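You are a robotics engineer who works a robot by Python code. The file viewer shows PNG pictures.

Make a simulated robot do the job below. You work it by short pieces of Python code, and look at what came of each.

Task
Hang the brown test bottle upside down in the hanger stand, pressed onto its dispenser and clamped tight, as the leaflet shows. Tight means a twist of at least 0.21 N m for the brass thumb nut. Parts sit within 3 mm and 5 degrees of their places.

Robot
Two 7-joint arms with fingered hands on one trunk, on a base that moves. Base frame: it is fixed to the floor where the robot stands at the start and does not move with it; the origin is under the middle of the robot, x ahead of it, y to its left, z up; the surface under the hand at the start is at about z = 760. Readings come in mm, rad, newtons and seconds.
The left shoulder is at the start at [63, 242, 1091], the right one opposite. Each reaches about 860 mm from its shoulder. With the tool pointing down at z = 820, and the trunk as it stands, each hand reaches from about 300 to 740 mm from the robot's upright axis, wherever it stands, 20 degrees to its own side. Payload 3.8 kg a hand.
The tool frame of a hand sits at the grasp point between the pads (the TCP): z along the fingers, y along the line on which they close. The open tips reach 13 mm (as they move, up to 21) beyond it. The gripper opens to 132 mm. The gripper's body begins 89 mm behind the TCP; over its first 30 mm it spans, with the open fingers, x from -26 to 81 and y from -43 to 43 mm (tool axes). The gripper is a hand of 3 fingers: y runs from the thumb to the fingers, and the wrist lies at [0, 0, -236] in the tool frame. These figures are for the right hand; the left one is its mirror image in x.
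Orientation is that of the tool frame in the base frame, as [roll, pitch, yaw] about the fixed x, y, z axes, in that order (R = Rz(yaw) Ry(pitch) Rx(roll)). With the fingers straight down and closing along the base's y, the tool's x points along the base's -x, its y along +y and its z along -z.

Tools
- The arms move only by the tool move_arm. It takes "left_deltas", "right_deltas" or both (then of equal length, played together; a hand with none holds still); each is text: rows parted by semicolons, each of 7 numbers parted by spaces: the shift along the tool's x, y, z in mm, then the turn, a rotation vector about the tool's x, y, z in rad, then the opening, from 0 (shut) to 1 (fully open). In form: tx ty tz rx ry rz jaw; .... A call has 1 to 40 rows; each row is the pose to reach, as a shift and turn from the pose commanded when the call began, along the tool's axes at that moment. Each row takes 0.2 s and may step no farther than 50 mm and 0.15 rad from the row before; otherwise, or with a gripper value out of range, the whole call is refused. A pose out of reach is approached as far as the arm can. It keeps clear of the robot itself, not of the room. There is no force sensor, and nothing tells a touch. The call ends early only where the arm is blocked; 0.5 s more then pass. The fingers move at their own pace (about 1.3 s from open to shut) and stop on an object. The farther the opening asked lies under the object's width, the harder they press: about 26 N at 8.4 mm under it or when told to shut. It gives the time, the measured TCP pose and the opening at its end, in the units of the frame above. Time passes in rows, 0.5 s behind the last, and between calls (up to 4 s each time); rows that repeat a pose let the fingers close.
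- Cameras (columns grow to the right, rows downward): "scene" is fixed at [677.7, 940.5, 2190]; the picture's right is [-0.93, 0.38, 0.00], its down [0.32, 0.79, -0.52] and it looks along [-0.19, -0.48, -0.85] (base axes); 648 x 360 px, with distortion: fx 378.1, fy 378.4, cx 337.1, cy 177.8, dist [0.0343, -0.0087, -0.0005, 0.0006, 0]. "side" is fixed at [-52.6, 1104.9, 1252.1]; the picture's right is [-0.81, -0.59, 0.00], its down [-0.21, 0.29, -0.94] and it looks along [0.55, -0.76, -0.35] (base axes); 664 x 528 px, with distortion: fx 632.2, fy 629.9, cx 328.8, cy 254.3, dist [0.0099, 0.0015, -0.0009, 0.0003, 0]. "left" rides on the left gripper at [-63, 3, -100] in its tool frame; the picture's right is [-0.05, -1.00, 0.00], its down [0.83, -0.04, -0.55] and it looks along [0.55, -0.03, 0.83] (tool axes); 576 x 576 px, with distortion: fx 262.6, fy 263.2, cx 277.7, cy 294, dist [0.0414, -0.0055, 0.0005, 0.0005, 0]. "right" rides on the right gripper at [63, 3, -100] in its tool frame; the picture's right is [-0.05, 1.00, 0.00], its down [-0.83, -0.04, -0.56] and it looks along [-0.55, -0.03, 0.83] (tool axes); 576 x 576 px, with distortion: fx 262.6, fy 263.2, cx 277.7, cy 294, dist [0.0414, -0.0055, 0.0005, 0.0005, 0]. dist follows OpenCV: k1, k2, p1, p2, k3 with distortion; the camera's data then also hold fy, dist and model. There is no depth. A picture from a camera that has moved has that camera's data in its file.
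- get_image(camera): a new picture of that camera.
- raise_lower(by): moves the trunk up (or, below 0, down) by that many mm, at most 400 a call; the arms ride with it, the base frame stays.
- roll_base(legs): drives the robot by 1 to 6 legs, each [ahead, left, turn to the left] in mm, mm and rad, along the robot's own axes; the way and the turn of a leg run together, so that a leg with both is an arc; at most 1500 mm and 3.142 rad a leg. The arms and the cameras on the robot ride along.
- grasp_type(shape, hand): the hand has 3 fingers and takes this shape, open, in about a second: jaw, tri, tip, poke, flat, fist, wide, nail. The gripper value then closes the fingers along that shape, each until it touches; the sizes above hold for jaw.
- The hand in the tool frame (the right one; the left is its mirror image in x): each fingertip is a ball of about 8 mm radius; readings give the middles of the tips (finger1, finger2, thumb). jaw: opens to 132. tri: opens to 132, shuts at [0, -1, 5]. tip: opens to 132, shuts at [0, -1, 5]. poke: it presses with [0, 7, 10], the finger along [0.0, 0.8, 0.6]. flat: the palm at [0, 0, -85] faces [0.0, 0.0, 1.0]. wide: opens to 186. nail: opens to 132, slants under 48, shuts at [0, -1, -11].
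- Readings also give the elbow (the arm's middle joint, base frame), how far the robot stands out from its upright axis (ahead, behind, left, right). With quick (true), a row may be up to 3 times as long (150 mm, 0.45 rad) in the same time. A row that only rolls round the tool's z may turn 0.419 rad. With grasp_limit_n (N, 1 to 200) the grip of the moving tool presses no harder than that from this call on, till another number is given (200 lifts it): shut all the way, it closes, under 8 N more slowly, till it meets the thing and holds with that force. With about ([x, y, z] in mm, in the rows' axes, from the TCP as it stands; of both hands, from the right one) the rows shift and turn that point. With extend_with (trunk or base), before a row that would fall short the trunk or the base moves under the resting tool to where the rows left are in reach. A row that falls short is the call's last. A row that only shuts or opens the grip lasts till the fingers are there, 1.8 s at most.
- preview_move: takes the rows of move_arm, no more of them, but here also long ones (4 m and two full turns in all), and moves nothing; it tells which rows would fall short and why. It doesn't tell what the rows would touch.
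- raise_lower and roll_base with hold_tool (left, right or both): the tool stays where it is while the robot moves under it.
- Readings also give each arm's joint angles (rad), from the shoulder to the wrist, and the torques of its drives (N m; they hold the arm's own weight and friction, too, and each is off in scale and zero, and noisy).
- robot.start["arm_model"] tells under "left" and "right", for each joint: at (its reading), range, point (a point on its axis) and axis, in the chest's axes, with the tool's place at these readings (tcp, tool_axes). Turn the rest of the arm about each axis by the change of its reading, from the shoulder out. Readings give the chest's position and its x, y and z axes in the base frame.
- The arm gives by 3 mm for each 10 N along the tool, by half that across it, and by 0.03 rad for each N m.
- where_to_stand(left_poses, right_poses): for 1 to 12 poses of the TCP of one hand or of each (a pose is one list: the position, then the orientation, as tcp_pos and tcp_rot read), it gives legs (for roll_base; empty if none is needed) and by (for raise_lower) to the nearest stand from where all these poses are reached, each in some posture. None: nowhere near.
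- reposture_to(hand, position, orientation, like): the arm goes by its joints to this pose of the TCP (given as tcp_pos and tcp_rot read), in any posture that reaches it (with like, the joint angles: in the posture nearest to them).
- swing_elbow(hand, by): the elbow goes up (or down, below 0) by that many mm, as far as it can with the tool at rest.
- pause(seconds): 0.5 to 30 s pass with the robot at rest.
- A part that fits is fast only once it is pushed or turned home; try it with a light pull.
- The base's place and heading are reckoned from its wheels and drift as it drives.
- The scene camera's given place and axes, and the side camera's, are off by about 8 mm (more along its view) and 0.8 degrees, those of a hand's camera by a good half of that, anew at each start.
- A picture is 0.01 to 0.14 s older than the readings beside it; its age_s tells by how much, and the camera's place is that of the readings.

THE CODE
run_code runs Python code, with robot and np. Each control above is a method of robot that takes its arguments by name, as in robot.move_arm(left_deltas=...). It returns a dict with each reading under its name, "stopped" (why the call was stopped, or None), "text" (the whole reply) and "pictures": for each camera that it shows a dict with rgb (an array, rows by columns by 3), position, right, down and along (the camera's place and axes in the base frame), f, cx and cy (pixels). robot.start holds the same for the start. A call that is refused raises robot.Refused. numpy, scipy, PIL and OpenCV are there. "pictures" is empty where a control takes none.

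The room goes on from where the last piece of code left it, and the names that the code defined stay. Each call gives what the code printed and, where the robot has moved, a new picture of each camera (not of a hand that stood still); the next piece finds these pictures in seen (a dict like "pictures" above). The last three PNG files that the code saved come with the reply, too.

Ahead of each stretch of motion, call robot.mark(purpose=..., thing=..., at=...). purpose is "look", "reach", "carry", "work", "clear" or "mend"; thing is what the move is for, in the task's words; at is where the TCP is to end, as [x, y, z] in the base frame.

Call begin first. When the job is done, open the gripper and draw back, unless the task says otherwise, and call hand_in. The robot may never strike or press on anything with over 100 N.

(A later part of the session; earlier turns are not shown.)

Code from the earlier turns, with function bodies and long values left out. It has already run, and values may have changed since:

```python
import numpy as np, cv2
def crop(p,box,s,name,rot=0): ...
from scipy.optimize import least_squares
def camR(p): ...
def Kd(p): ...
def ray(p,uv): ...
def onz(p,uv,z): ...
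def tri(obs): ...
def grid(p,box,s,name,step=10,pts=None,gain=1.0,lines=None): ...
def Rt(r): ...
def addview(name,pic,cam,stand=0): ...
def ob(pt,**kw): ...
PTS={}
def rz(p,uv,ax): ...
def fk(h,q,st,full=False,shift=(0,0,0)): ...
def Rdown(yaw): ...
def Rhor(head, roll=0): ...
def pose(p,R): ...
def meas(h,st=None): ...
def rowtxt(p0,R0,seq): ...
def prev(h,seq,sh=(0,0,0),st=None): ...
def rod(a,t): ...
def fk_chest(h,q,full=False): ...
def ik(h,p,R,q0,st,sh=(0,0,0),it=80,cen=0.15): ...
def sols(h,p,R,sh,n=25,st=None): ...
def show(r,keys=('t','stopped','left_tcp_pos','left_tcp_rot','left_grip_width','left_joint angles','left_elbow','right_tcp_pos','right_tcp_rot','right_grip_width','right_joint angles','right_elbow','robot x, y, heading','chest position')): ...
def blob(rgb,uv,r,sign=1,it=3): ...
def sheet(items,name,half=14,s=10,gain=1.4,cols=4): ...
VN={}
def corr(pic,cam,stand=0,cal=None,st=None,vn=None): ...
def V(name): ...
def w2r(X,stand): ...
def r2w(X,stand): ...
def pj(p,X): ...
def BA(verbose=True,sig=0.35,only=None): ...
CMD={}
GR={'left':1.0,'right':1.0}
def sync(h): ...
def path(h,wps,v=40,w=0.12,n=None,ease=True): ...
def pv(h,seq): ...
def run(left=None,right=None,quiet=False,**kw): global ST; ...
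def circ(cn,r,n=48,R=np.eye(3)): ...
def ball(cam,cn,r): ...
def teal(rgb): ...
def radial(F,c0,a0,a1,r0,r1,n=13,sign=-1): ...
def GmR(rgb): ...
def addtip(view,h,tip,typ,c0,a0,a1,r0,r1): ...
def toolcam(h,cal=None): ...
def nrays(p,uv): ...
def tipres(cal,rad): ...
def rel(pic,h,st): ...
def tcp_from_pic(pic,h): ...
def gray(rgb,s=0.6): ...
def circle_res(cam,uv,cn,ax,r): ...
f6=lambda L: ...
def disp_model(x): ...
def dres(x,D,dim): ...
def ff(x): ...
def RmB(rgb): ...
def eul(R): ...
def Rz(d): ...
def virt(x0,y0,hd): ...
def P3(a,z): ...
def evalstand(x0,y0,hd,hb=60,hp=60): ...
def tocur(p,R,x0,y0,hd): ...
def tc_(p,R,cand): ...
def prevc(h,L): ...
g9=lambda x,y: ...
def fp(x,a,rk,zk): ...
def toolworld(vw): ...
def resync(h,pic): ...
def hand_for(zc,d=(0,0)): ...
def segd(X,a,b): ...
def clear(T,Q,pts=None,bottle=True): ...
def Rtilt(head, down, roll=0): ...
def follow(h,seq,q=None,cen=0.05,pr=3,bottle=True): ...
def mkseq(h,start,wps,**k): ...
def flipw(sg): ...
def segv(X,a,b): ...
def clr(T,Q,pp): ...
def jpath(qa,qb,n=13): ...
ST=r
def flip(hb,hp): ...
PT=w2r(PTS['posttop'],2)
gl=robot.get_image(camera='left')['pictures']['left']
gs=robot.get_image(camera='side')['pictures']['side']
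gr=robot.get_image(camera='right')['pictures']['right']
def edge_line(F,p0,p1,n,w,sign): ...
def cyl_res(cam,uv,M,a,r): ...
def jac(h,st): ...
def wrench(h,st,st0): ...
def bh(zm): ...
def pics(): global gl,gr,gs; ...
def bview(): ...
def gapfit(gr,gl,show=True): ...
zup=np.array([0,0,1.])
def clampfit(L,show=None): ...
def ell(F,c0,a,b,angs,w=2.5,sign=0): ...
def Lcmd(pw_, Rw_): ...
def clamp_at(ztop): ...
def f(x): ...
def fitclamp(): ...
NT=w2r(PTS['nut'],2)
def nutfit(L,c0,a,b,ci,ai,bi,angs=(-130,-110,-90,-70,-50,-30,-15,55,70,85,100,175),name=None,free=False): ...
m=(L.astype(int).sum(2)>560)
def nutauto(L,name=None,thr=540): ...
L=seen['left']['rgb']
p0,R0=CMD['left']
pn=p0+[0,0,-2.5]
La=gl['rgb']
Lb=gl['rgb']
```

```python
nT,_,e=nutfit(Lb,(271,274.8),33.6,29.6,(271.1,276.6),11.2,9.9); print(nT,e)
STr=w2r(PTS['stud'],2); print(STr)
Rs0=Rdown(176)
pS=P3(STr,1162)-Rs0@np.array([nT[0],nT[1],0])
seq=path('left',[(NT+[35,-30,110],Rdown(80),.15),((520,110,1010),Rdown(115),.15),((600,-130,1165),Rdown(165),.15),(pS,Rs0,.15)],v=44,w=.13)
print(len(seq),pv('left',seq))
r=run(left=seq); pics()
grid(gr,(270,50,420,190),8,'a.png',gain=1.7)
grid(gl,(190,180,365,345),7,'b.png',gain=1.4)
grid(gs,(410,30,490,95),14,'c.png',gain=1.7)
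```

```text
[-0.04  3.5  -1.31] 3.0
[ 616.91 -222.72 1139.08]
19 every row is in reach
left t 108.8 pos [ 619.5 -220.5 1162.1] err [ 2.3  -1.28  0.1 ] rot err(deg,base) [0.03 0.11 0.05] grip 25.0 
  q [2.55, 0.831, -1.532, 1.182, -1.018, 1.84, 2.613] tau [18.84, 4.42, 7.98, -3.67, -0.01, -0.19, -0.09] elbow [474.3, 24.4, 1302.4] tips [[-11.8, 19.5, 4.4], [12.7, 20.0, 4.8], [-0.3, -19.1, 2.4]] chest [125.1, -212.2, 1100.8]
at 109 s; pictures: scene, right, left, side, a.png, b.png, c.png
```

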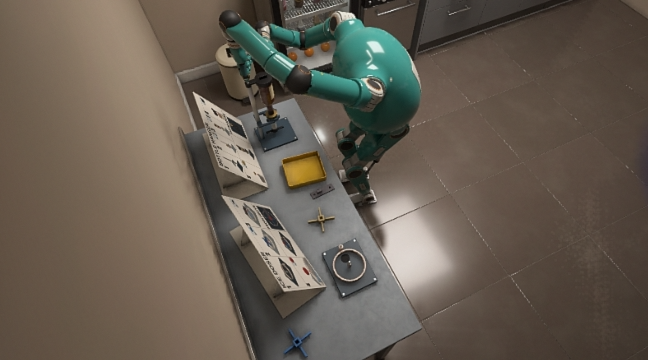

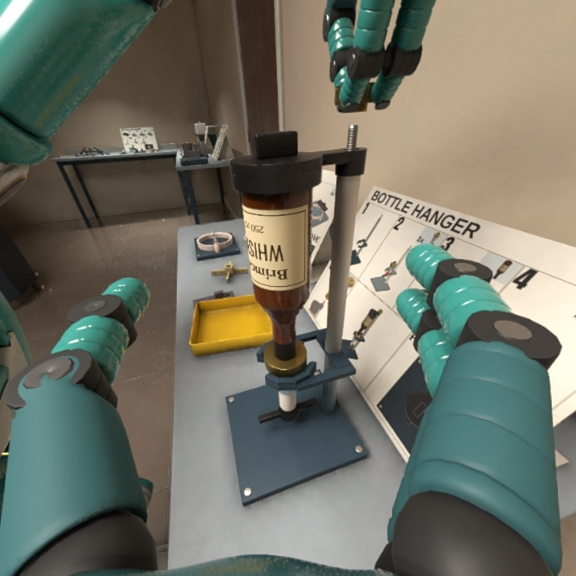

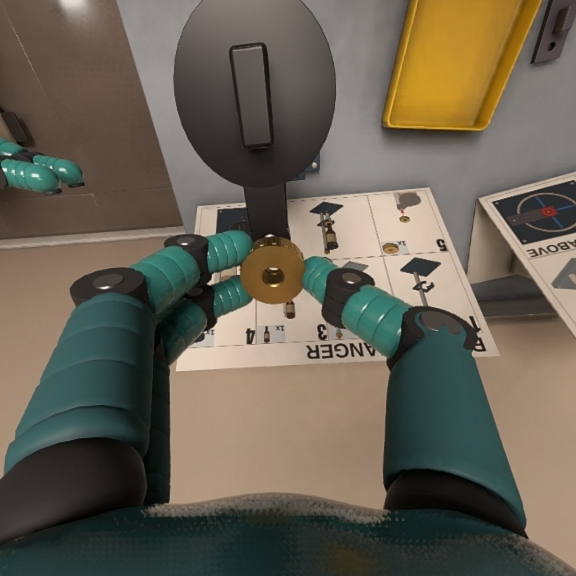

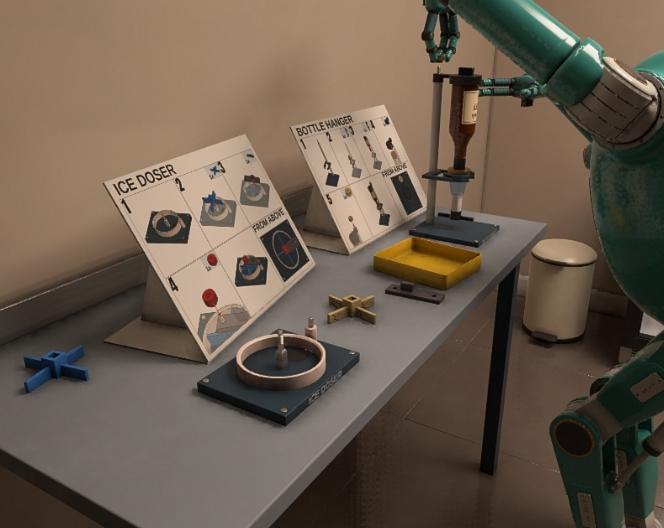

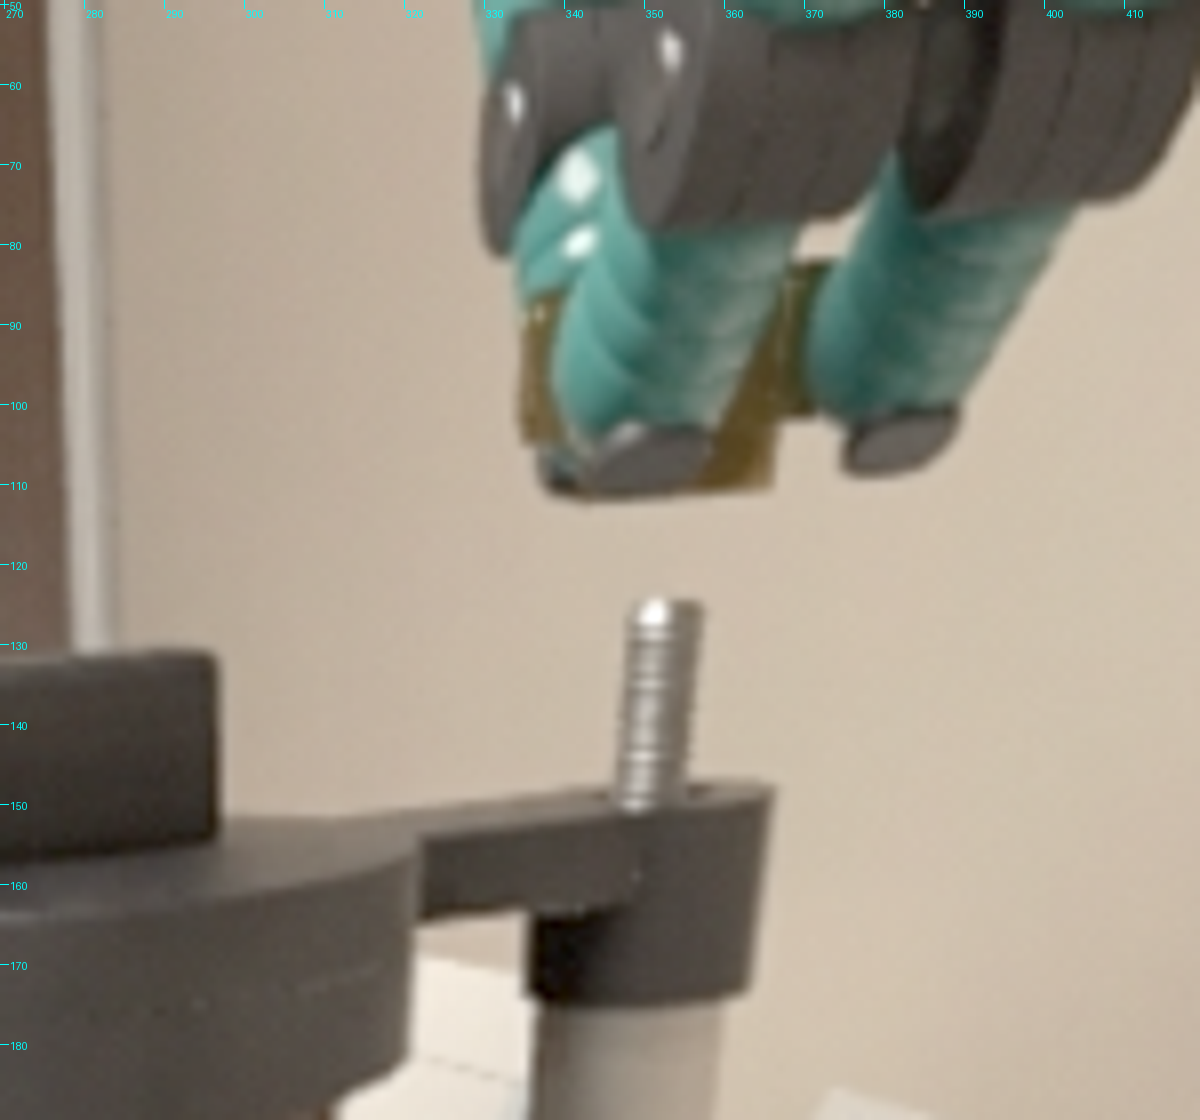

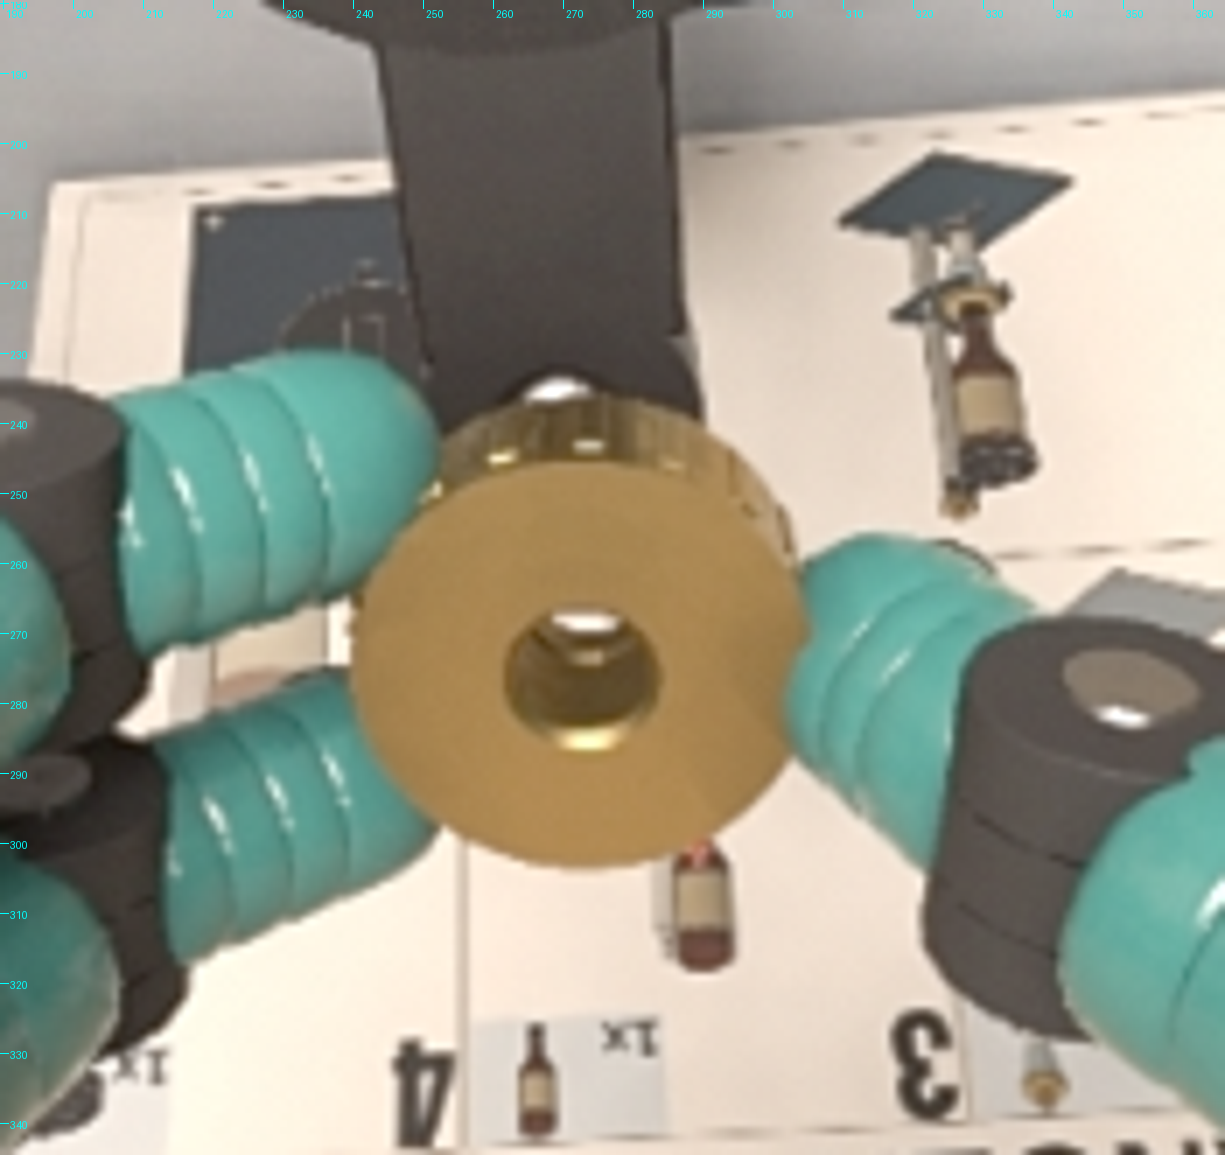

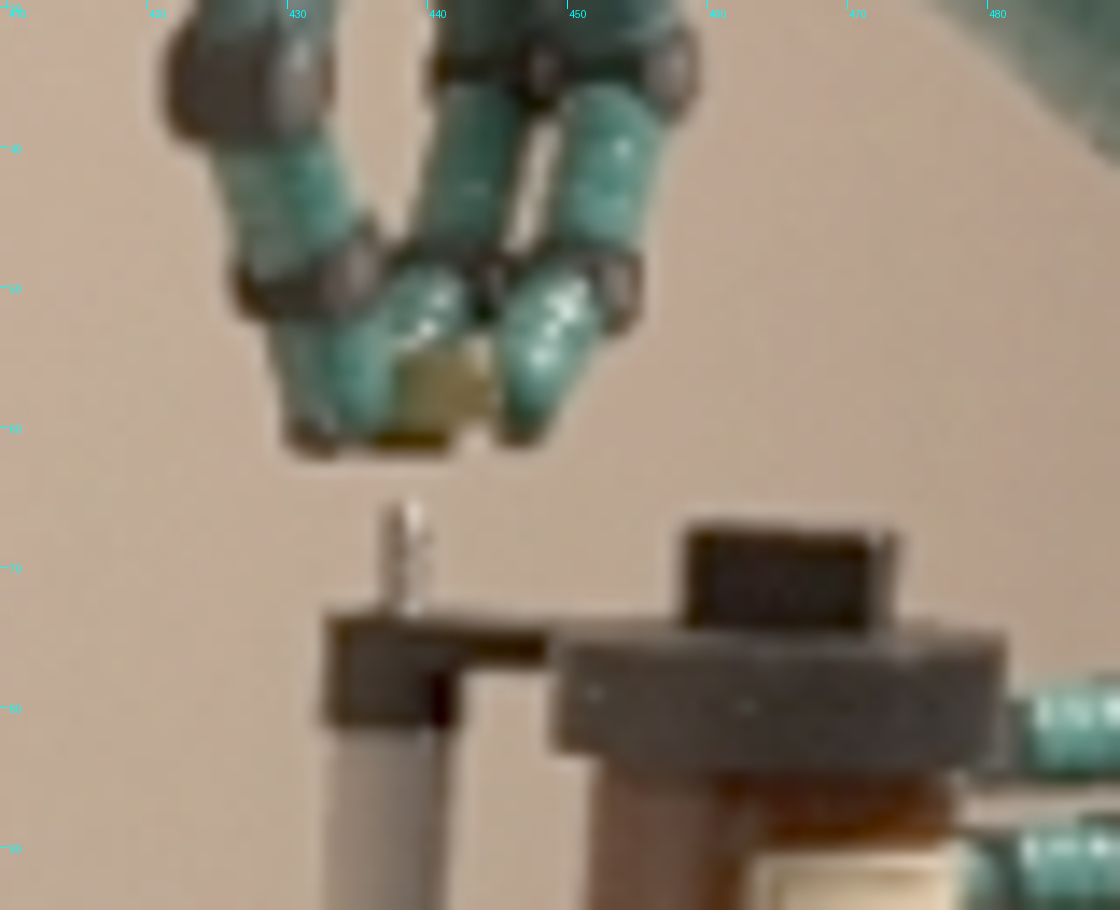

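```python
addview('right23',dict(gr),'right',2); addview('left15',dict(gl),'left',2); R23=gr['rgb']; L15=gl['rgb']
ob('H1',right23=blob(R23,(247,492),6,1)); ob('H2',right23=blob(R23,(230,399),3.5,1)); ob('H4',right23=blob(R23,(359,449),5,1)); ob('stud',right23=(353.2,124.6))
ob('H3',left15=blob(L15,(314.5,166.5),5,1)); ob('ph1',left15=blob(L15,(549,10),5,-1)) if False else None
BA(verbose=False); tl=toolcam('left'); tc=toolcam('right')
vl=V('left15'); vr=V('right23'); GL=gray(L15); G=gray(R23); STw=PTS['stud']; print(STw,VN['left15'][:3],np.degrees(VN['left15'][3:]))
def RmBn(rgb):
    f=rgb.astype(np.float32); return cv2.GaussianBlur((f[...,0]-f[...,2])/(f.sum(2)+20)*300,(0,0),0.6)
oe=np.vstack([ell(RmBn(L15),(272.7,274.3),32.8,28.9,[50,65,80,95,110,125,145,160,175,190,205,-15],2.5,-1),ell(GL,(272.7,274.3),32.8,28.9,[-120,-105,-75,-60],2,-1)]); ie=ell(GL,(272.7,276.3),11.2,9.9,[0,20,160,180,200,220,-40,-20],2,1)
s=least_squares(lambda x:np.r_[circle_res(tl,oe,x,zup,15.11),circle_res(tl,ie,x,zup,5.03)],[0,3,0],loss='soft_l1',f_scale=.1); print('nut in tool',s.x,s.fun); nT=s.x
pw,Rw=toolworld('left15'); print('nut by left camera',pw+Rw@nT,'hand',pw)
# clamp features seen by the left camera
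arm=np.vstack([edge_line(GL,(244,190),(249.8,225),4,2,0)]); arm2=edge_line(GL,(285.3,188),(287,224),4,2,0)
A=np.array([onz(vl,q,1121.5) for q in arm]); B=np.array([onz(vl,q,1121.5) for q in arm2]); print('arm mid',(A+B)/2,np.linalg.norm(A-B,axis=1))
bo=ell(GL,(269.3,241),20.3,19,[-45,-35,-25,-15],2.5,1); print('boss r',np.linalg.norm(np.array([onz(vl,q,1122) for q in bo])[:,:2]-STw[:2],axis=1),'hole top edge',onz(vl,(269.5,232.4),1122),'pred stud',pj(vl,[STw,P3(STw,1122)]))
e1=edge_line(RmBn(R23),(335,89),(334.3,102),3,2,0); e2=edge_line(G,(366.4,104),(366,109),2,2,0)
print('right view: head left',[rz(vr,q,STw) for q in e1],'boss right',[rz(vr,q,STw) for q in e2],'bottom',rz(vr,(357,110.9),STw),'top',rz(vr,(336,86),STw),'head bottom',rz(vr,(335,104.7),STw))
grid(gl,(190,180,365,345),7,'b.png',gain=1.4,pts=np.vstack([oe,ie,arm,arm2,bo]),lines=[pj(vl,circ(P3(STw,1122),12)),pj(vl,circ(P3(STw,1122),6))])
```

```text
[ 606.37 -222.92 1139.06] [ 0.1  -0.26 -0.14] [0.1  0.03 0.  ]
nut in tool [ 0.2   2.87 -0.32] [-0.02 -0.33  0.06  0.03 -0.08 -0.16  0.04 -0.04  0.31  0.08  0.32  0.04 -0.07 -0.18 -0.07 -0.13  0.24  0.27  0.12 -0.    0.04  0.03  0.15  0.08]
nut by left camera [ 608.5  -221.12 1162.49] hand [ 608.48 -218.24 1162.19]
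arm mid [[ 579.49 -225.1  1121.5 ]
 [ 585.44 -224.7  1121.5 ]
 [ 591.71 -224.4  1121.5 ]
 [ 598.28 -223.82 1121.5 ]] [22.04 22.06 22.19 21.92]
boss r [ 9.82 11.62 11.5  11.41] hole top edge [ 602.65 -223.26 1122.  ] pred stud [[269.63 250.8 ]
 [270.31 238.63]]
right view: head left [(-15.1, 1161.3), (-15.3, 1157.6), (-15.0, 1153.8)] boss right [(8.3, 1151.1), (8.4, 1148.1)] bottom (1.8, 1147.5) top (-14.9, 1163.0) head bottom (-14.7, 1152.2)
at 109 s; pictures: b.png
```

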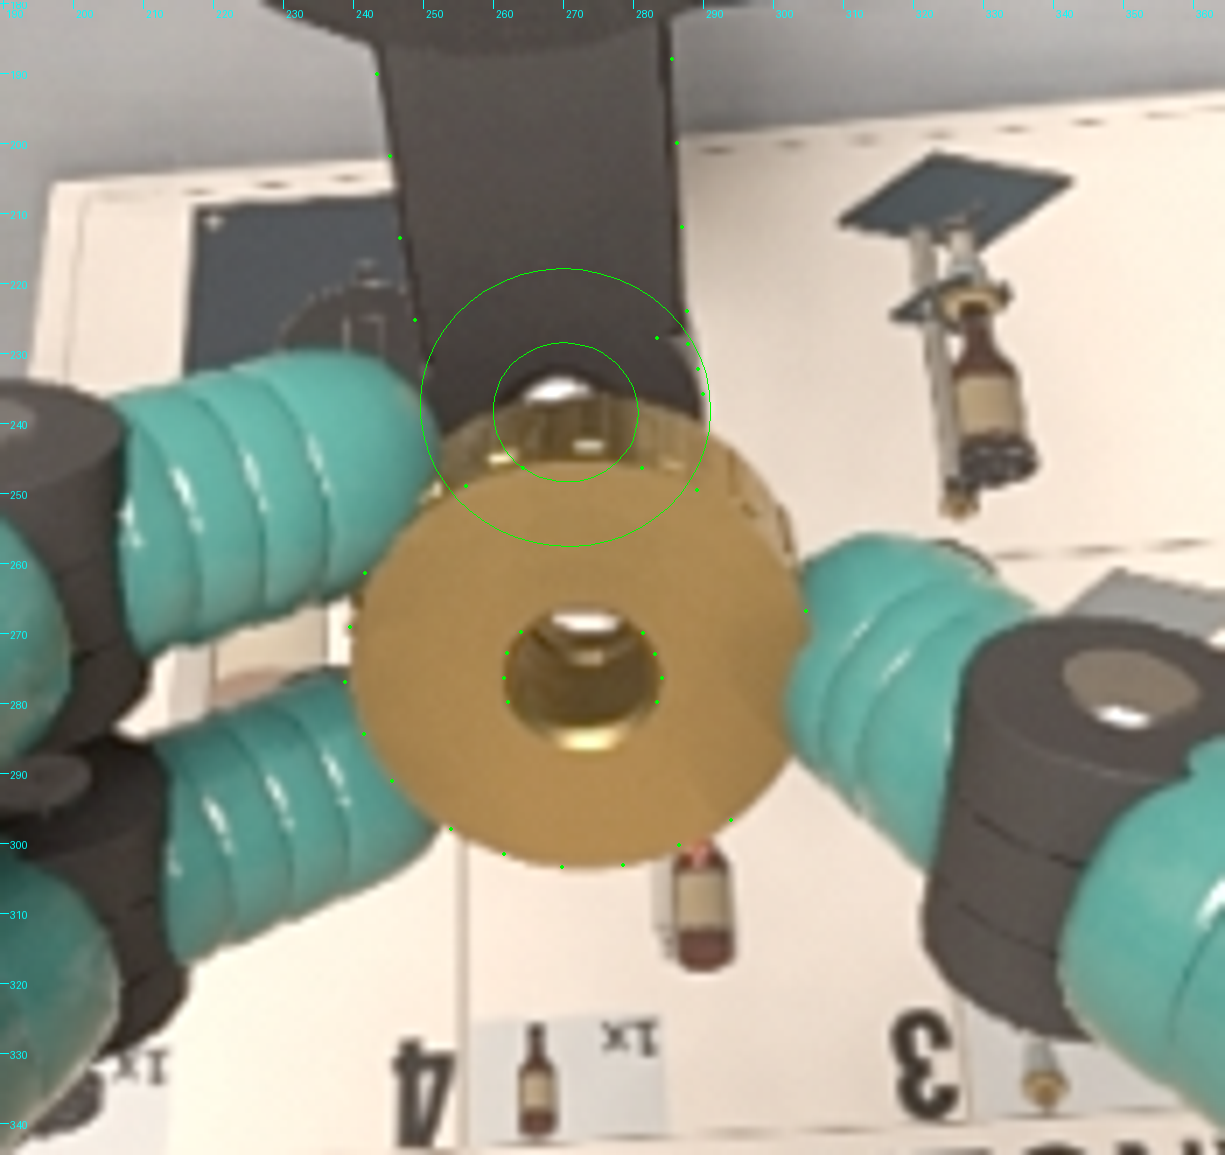

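```python
p0,R0=CMD['left']; STN0=ST; pS=p0+[-0.5,-2.2,0]
r=run(left=[(pS+[0,0,-d],R0,.15) for d in(1.5,4,6.5,8.5,10.5)]); print(wrench('left',ST,STN0))
def nview():
    pics(); grid(gr,(290,65,420,185),9,'a.png',gain=1.7); grid(gl,(190,190,365,345),6,'b.png',gain=1.4); grid(gs,(415,40,480,90),14,'c.png',gain=1.7)
nview()
```

```text
left t 110.1 pos [ 617.5 -221.8 1150.9] err [ 0.8  -0.38 -0.6 ] rot err(deg,base) [ 0.03 -0.06 -0.01] grip 25.0 
  q [2.536, 0.838, -1.534, 1.223, -1.023, 1.81, 2.635] tau [17.94, 4.63, 7.81, -3.75, 0.05, -0.18, -0.09] elbow [474.1, 25.5, 1303.3] tips [[-11.8, 19.5, 4.4], [12.3, 18.0, 3.3], [-0.3, -19.1, 2.4]] chest [125.2, -212.2, 1100.8]
[-0.13  0.04 -1.14]
at 110 s; pictures: scene, left, side, a.png, b.png, c.png
```

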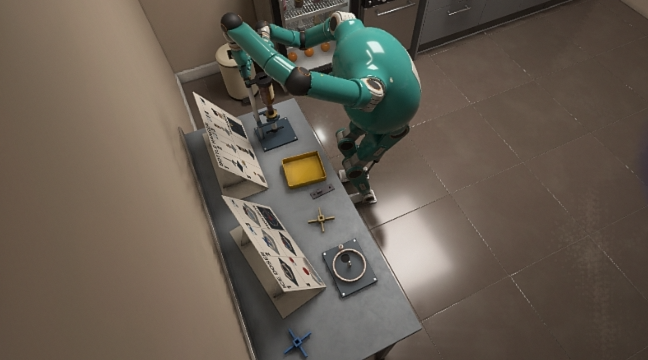

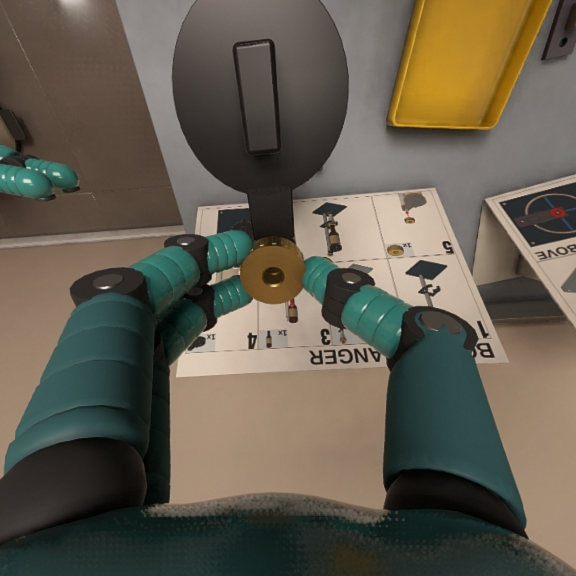

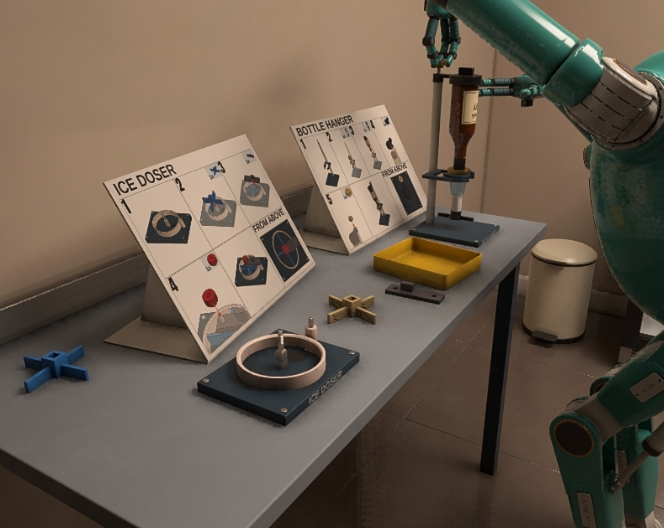

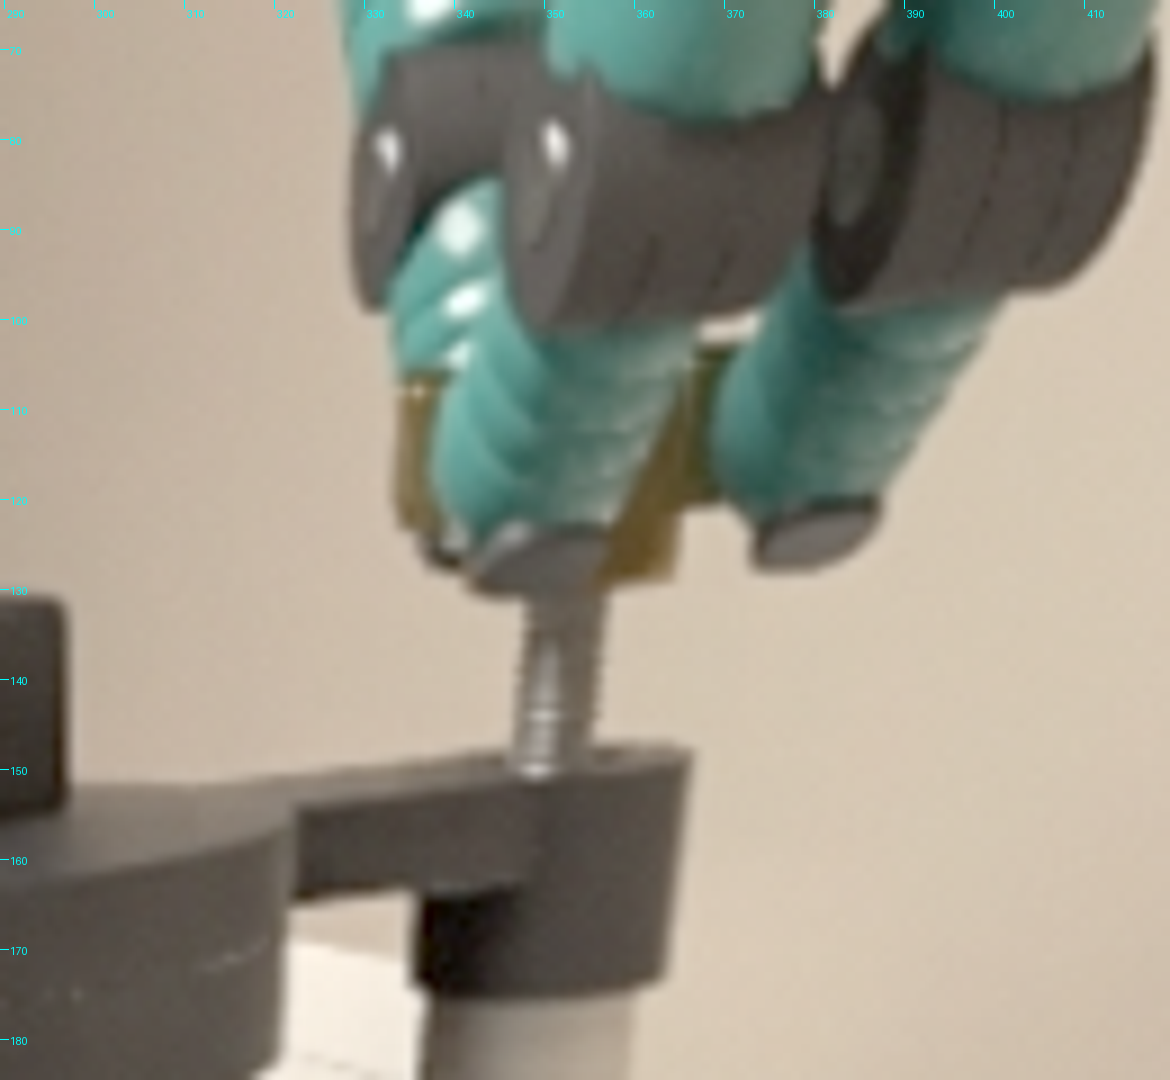

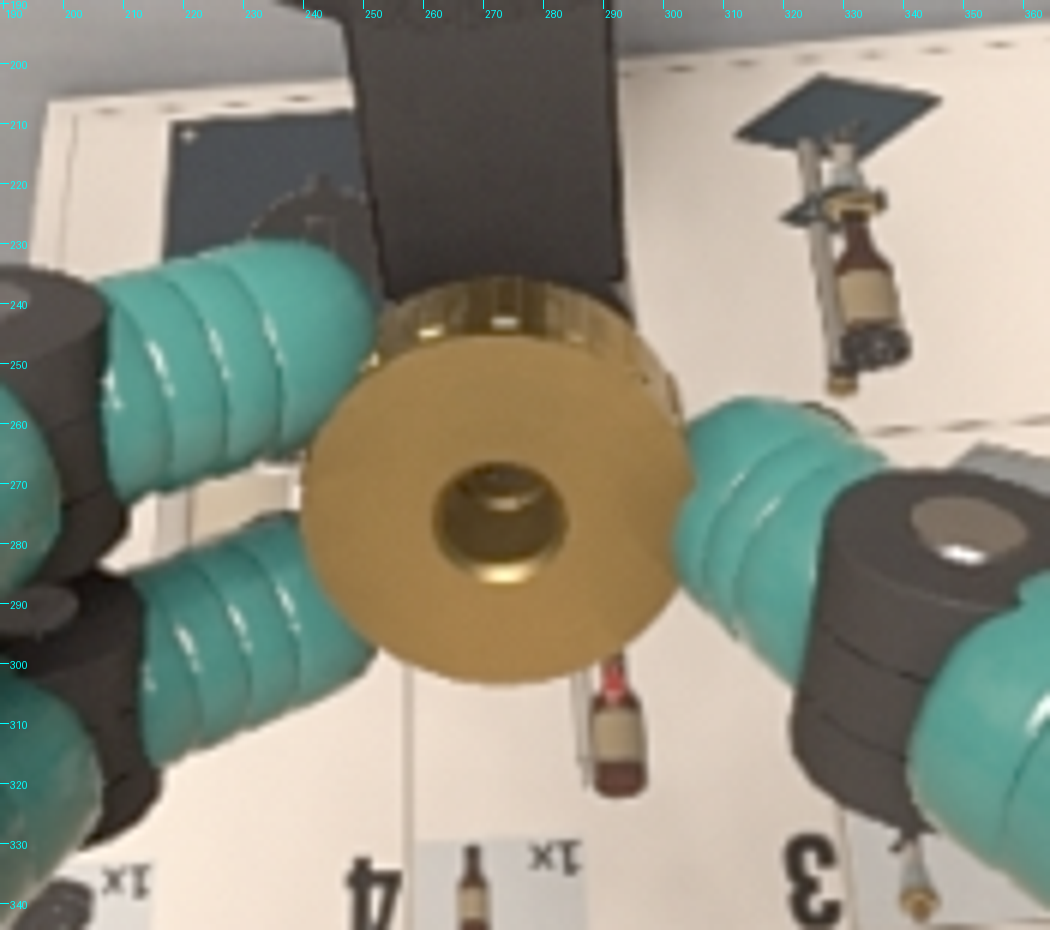

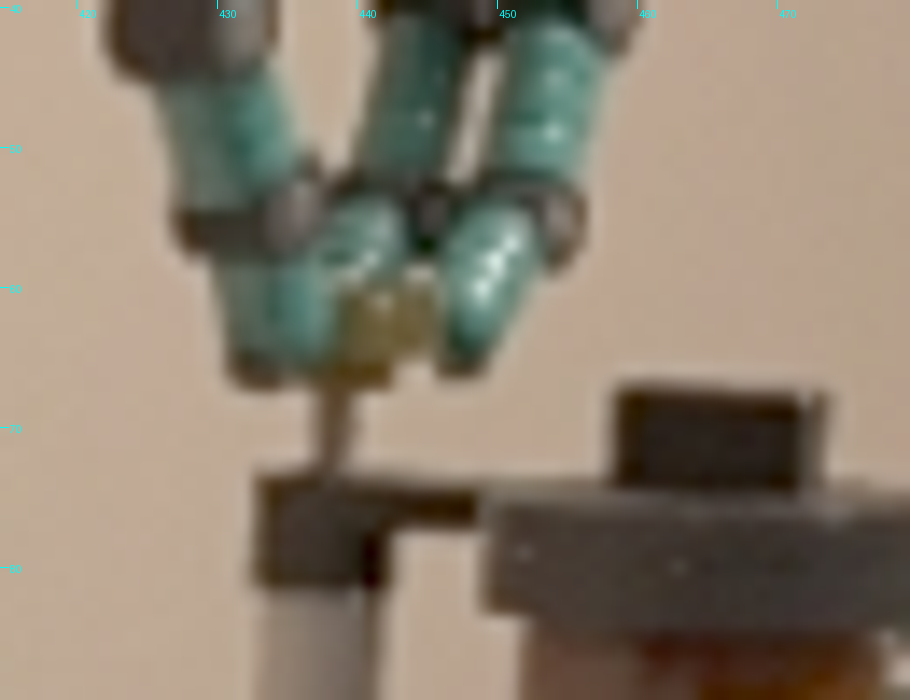

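```python
print(CMD['left'], GR)
print(ST['text'])
nview()
```

```text
(array([ 616.7 , -221.42, 1151.5 ]), array([[ 1.  , -0.07,  0.  ],
       [-0.07, -1.  ,  0.  ],
       [ 0.  ,  0.  , -1.  ]])) {'left': 0.15, 'right': np.float64(0.9)}
t: 110.1
left_tcp_pos: [617.5, -221.8, 1150.9]
left_tcp_rot: [-3.141, -0.001, -0.07]
left_grip_width: 25.0
left_shape: jaw
left_fingertips: [[-11.8, 19.5, 4.4], [12.3, 18.0, 3.3], [-0.3, -19.1, 2.4]]
left_joint angles: [2.536, 0.838, -1.534, 1.223, -1.023, 1.81, 2.635]
left_joint torques: [17.94, 4.63, 7.81, -3.75, 0.05, -0.18, -0.09]
left_elbow: [474.1, 25.5, 1303.3]
right_tcp_pos: [521.4, -348.2, 1082.0]
right_tcp_rot: [-1.064, -1.567, -0.754]
right_grip_width: 118.7
right_shape: jaw
right_fingertips: [[11.7, 67.5, 5.5], [-12.1, 67.0, 5.1], [0.0, -68.4, 3.6]]
right_joint angles: [0.857, 0.756, 0.028, 2.072, -1.136, 1.044, -2.229]
right_joint torques: [8.6, 6.16, 4.35, 2.95, 0.51, -0.86, -0.08]
right_elbow: [253.1, -667.2, 888.3]
left joints allow a turn about the tool's z of: [5.585, -0.349]
trunk travel left (down, up): [-400.0, 82.0]
robot x, y, heading: [92.9, -207.8, -0.173]
stands out: [572.0, 280.0, 366.0, 503.0]
chest position: [125.2, -212.2, 1100.8]
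chest axes: [[0.9011, -0.1572, -0.4042], [0.1718, 0.9851, 0.0], [0.3982, -0.0694, 0.9147]]
at 110 s; pictures: a.png, b.png, c.png
```

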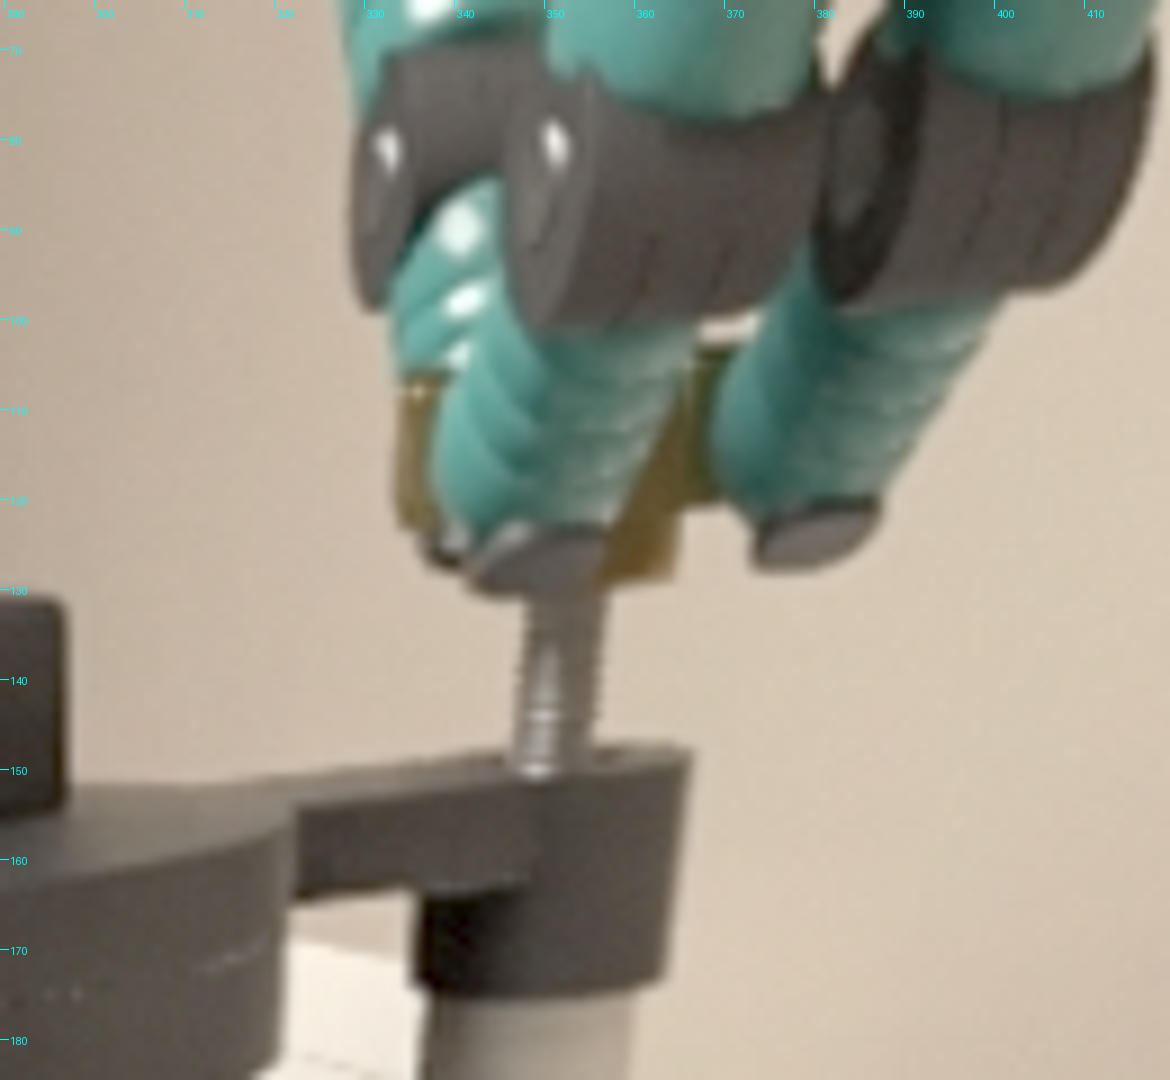

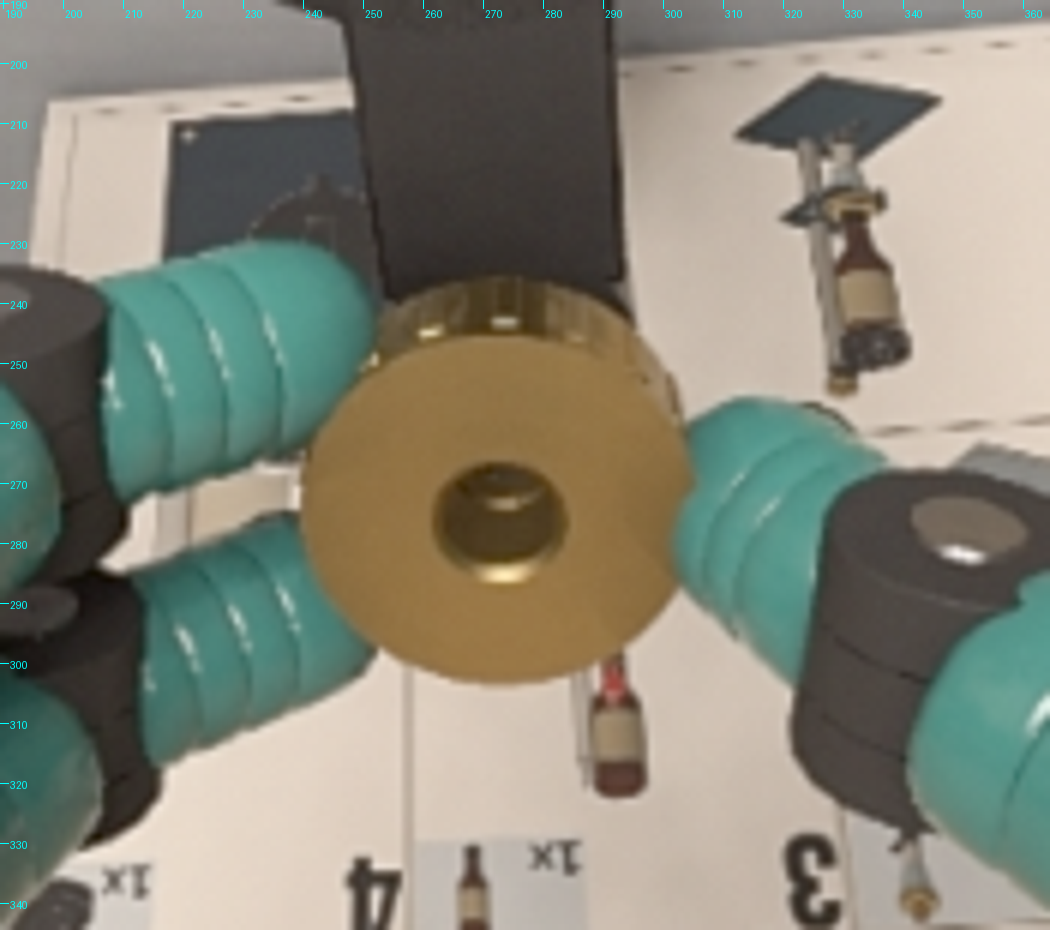

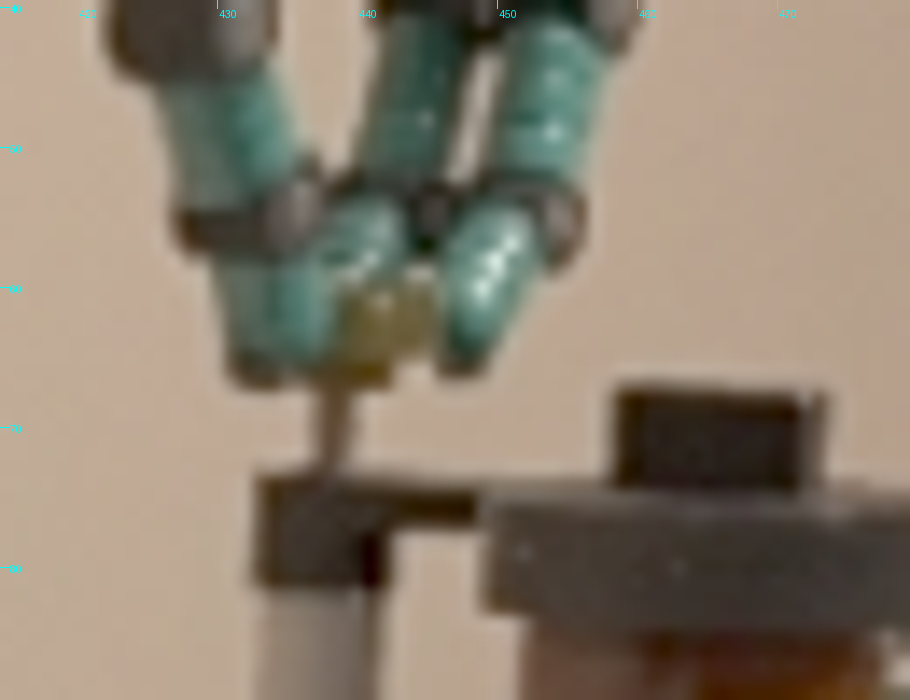

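```python
p,R=CMD['left']
seq=[(p+np.array([0,0,-dz]),R,0.15) for dz in (1.2,2.4,3.5)]
run(left=seq)
print('F',wrench('left',ST,STN0))
nview()
```

```text
left t 111.1 pos [ 618.5 -221.7 1148.2] err [ 1.8  -0.28  0.2 ] rot err(deg,base) [-0.05 -0.17 -0.01] grip 25.0 
  q [2.532, 0.845, -1.534, 1.237, -1.025, 1.801, 2.641] tau [17.71, 4.55, 7.87, -3.55, 0.08, -0.14, -0.15] elbow [474.2, 27.4, 1302.6] tips [[-11.8, 19.5, 4.4], [12.3, 18.0, 3.3], [-0.3, -19.1, 2.4]] chest [125.2, -212.3, 1100.8]
F [-0.36  0.1  -1.46]
at 111 s; pictures: scene, side, a.png, b.png, c.png
```

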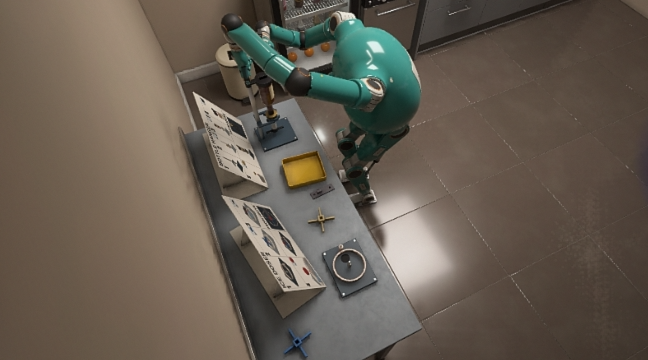

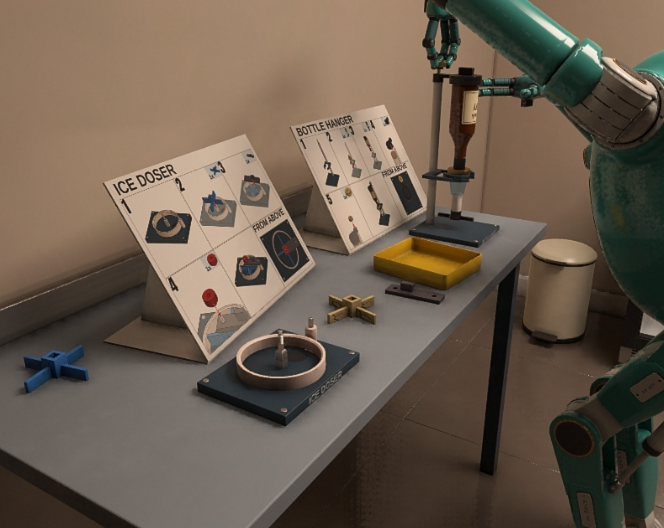

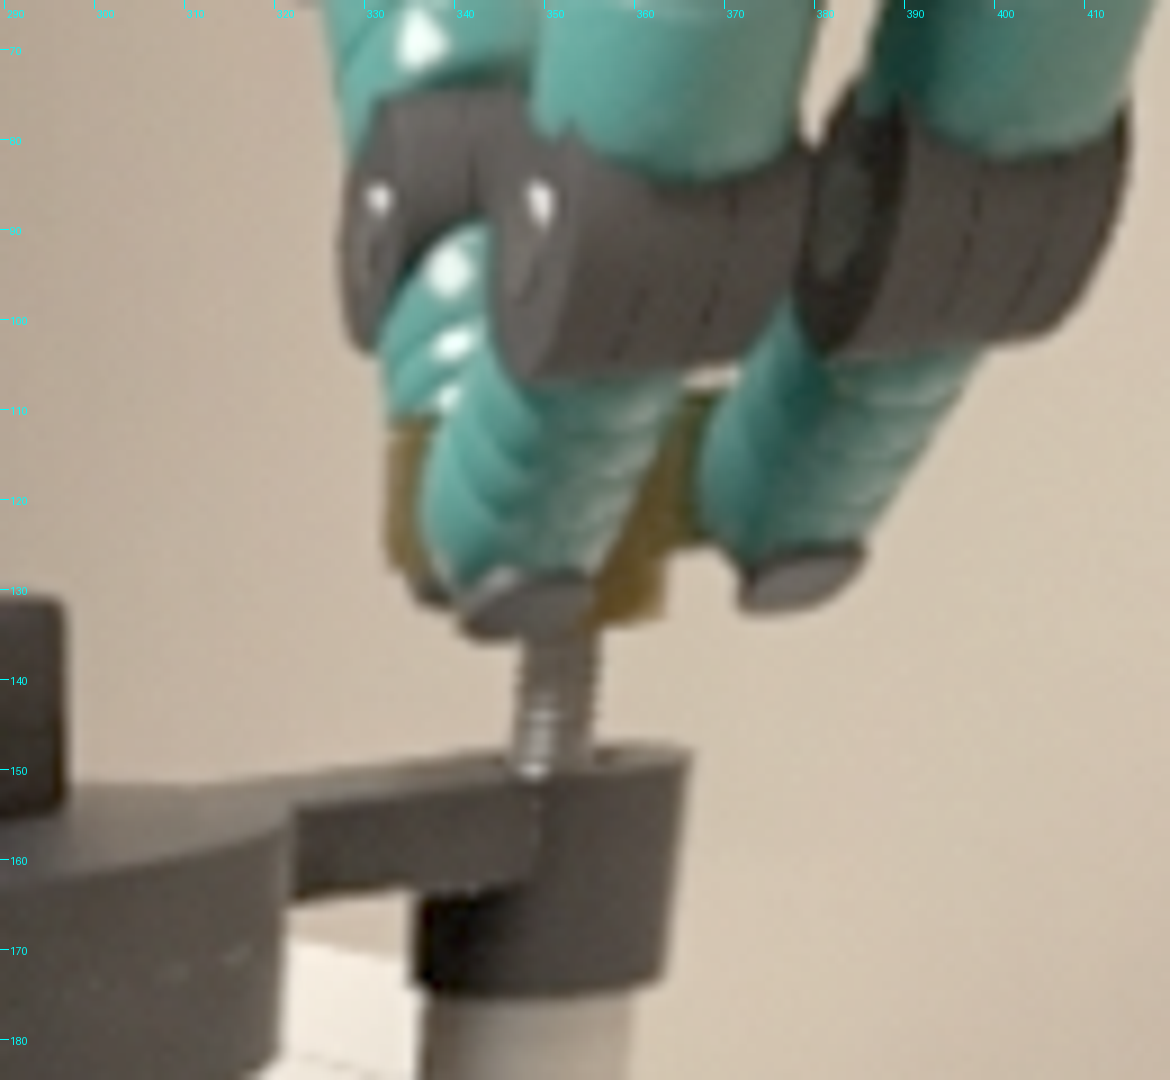

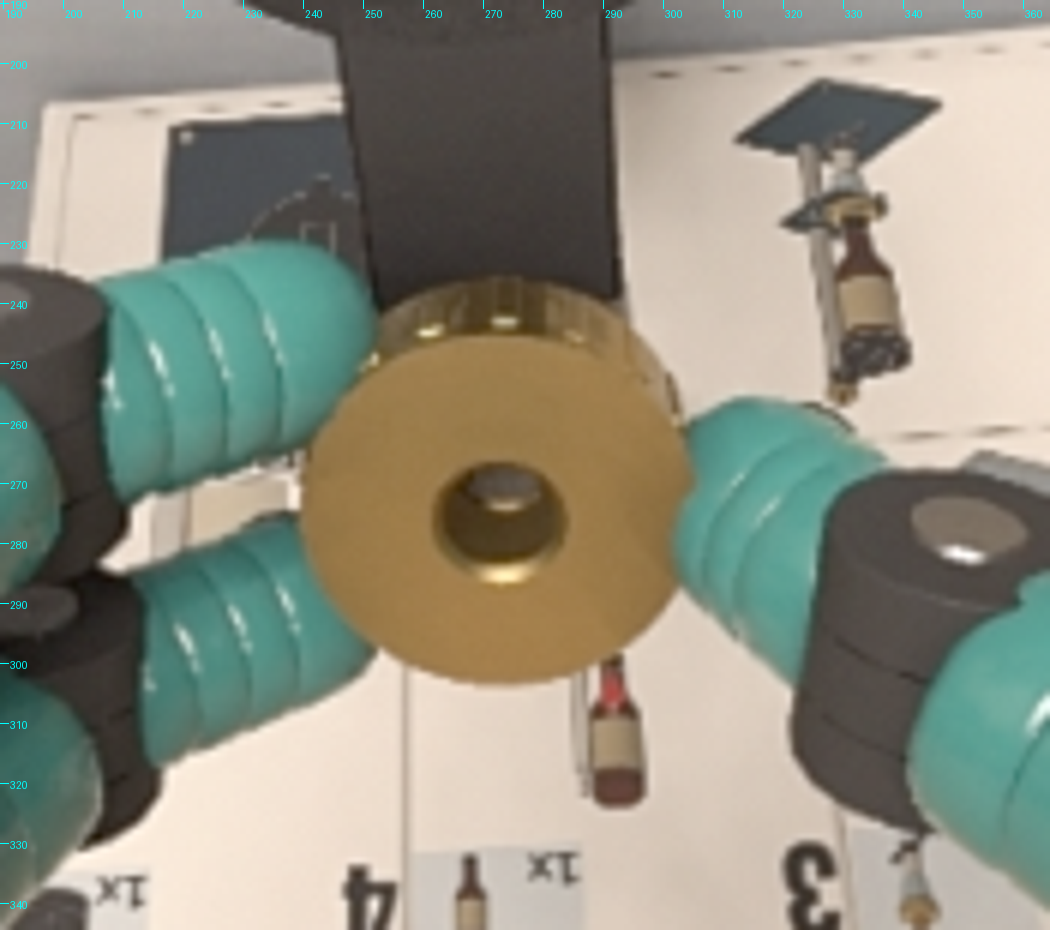

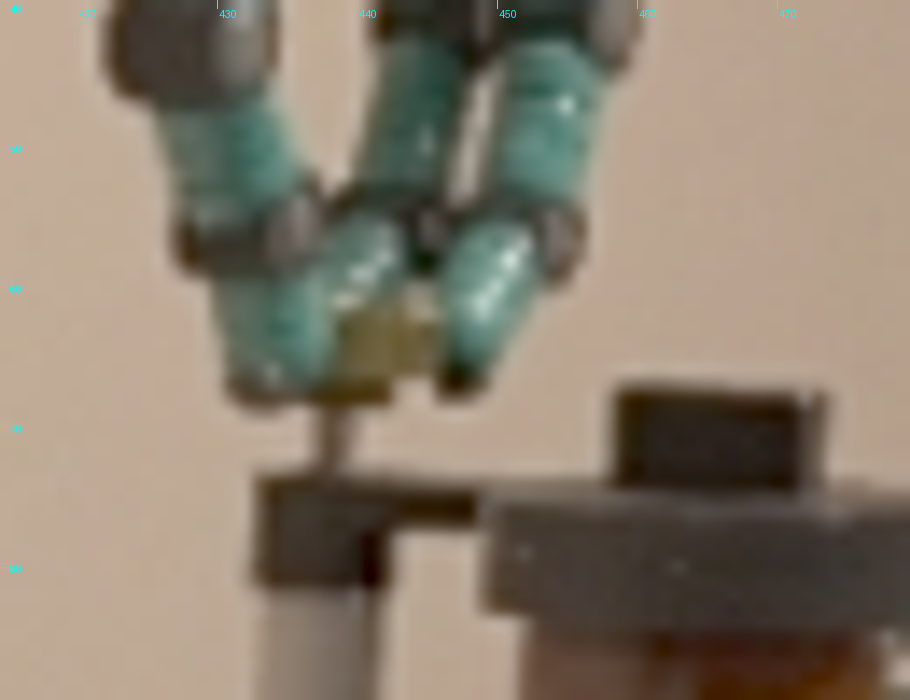

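```python
p,R=CMD['left']
seq=[(p+np.array([-0.1*dz,0,-dz]),R,0.15) for dz in (1.4,2.8,4.0)]
run(left=seq)
print('F',wrench('left',ST,STN0))
nview()
```

```text
left t 112.0 pos [ 618.  -221.  1144.4] err [1.7  0.42 0.4 ] rot err(deg,base) [ 0.02 -0.17 -0.01] grip 24.9 
  q [2.527, 0.846, -1.534, 1.25, -1.026, 1.794, 2.648] tau [18.02, 3.23, 8.47, -2.96, 0.41, -0.28, -0.11] elbow [478.0, 30.2, 1299.9] tips [[-11.8, 19.5, 4.4], [11.9, 18.6, 3.4], [0.2, -18.3, 2.7]] chest [125.4, -212.1, 1100.8]
F [-1.62 -1.25 -1.55]
at 112 s; pictures: scene, right, left, side, a.png, b.png, c.png
```

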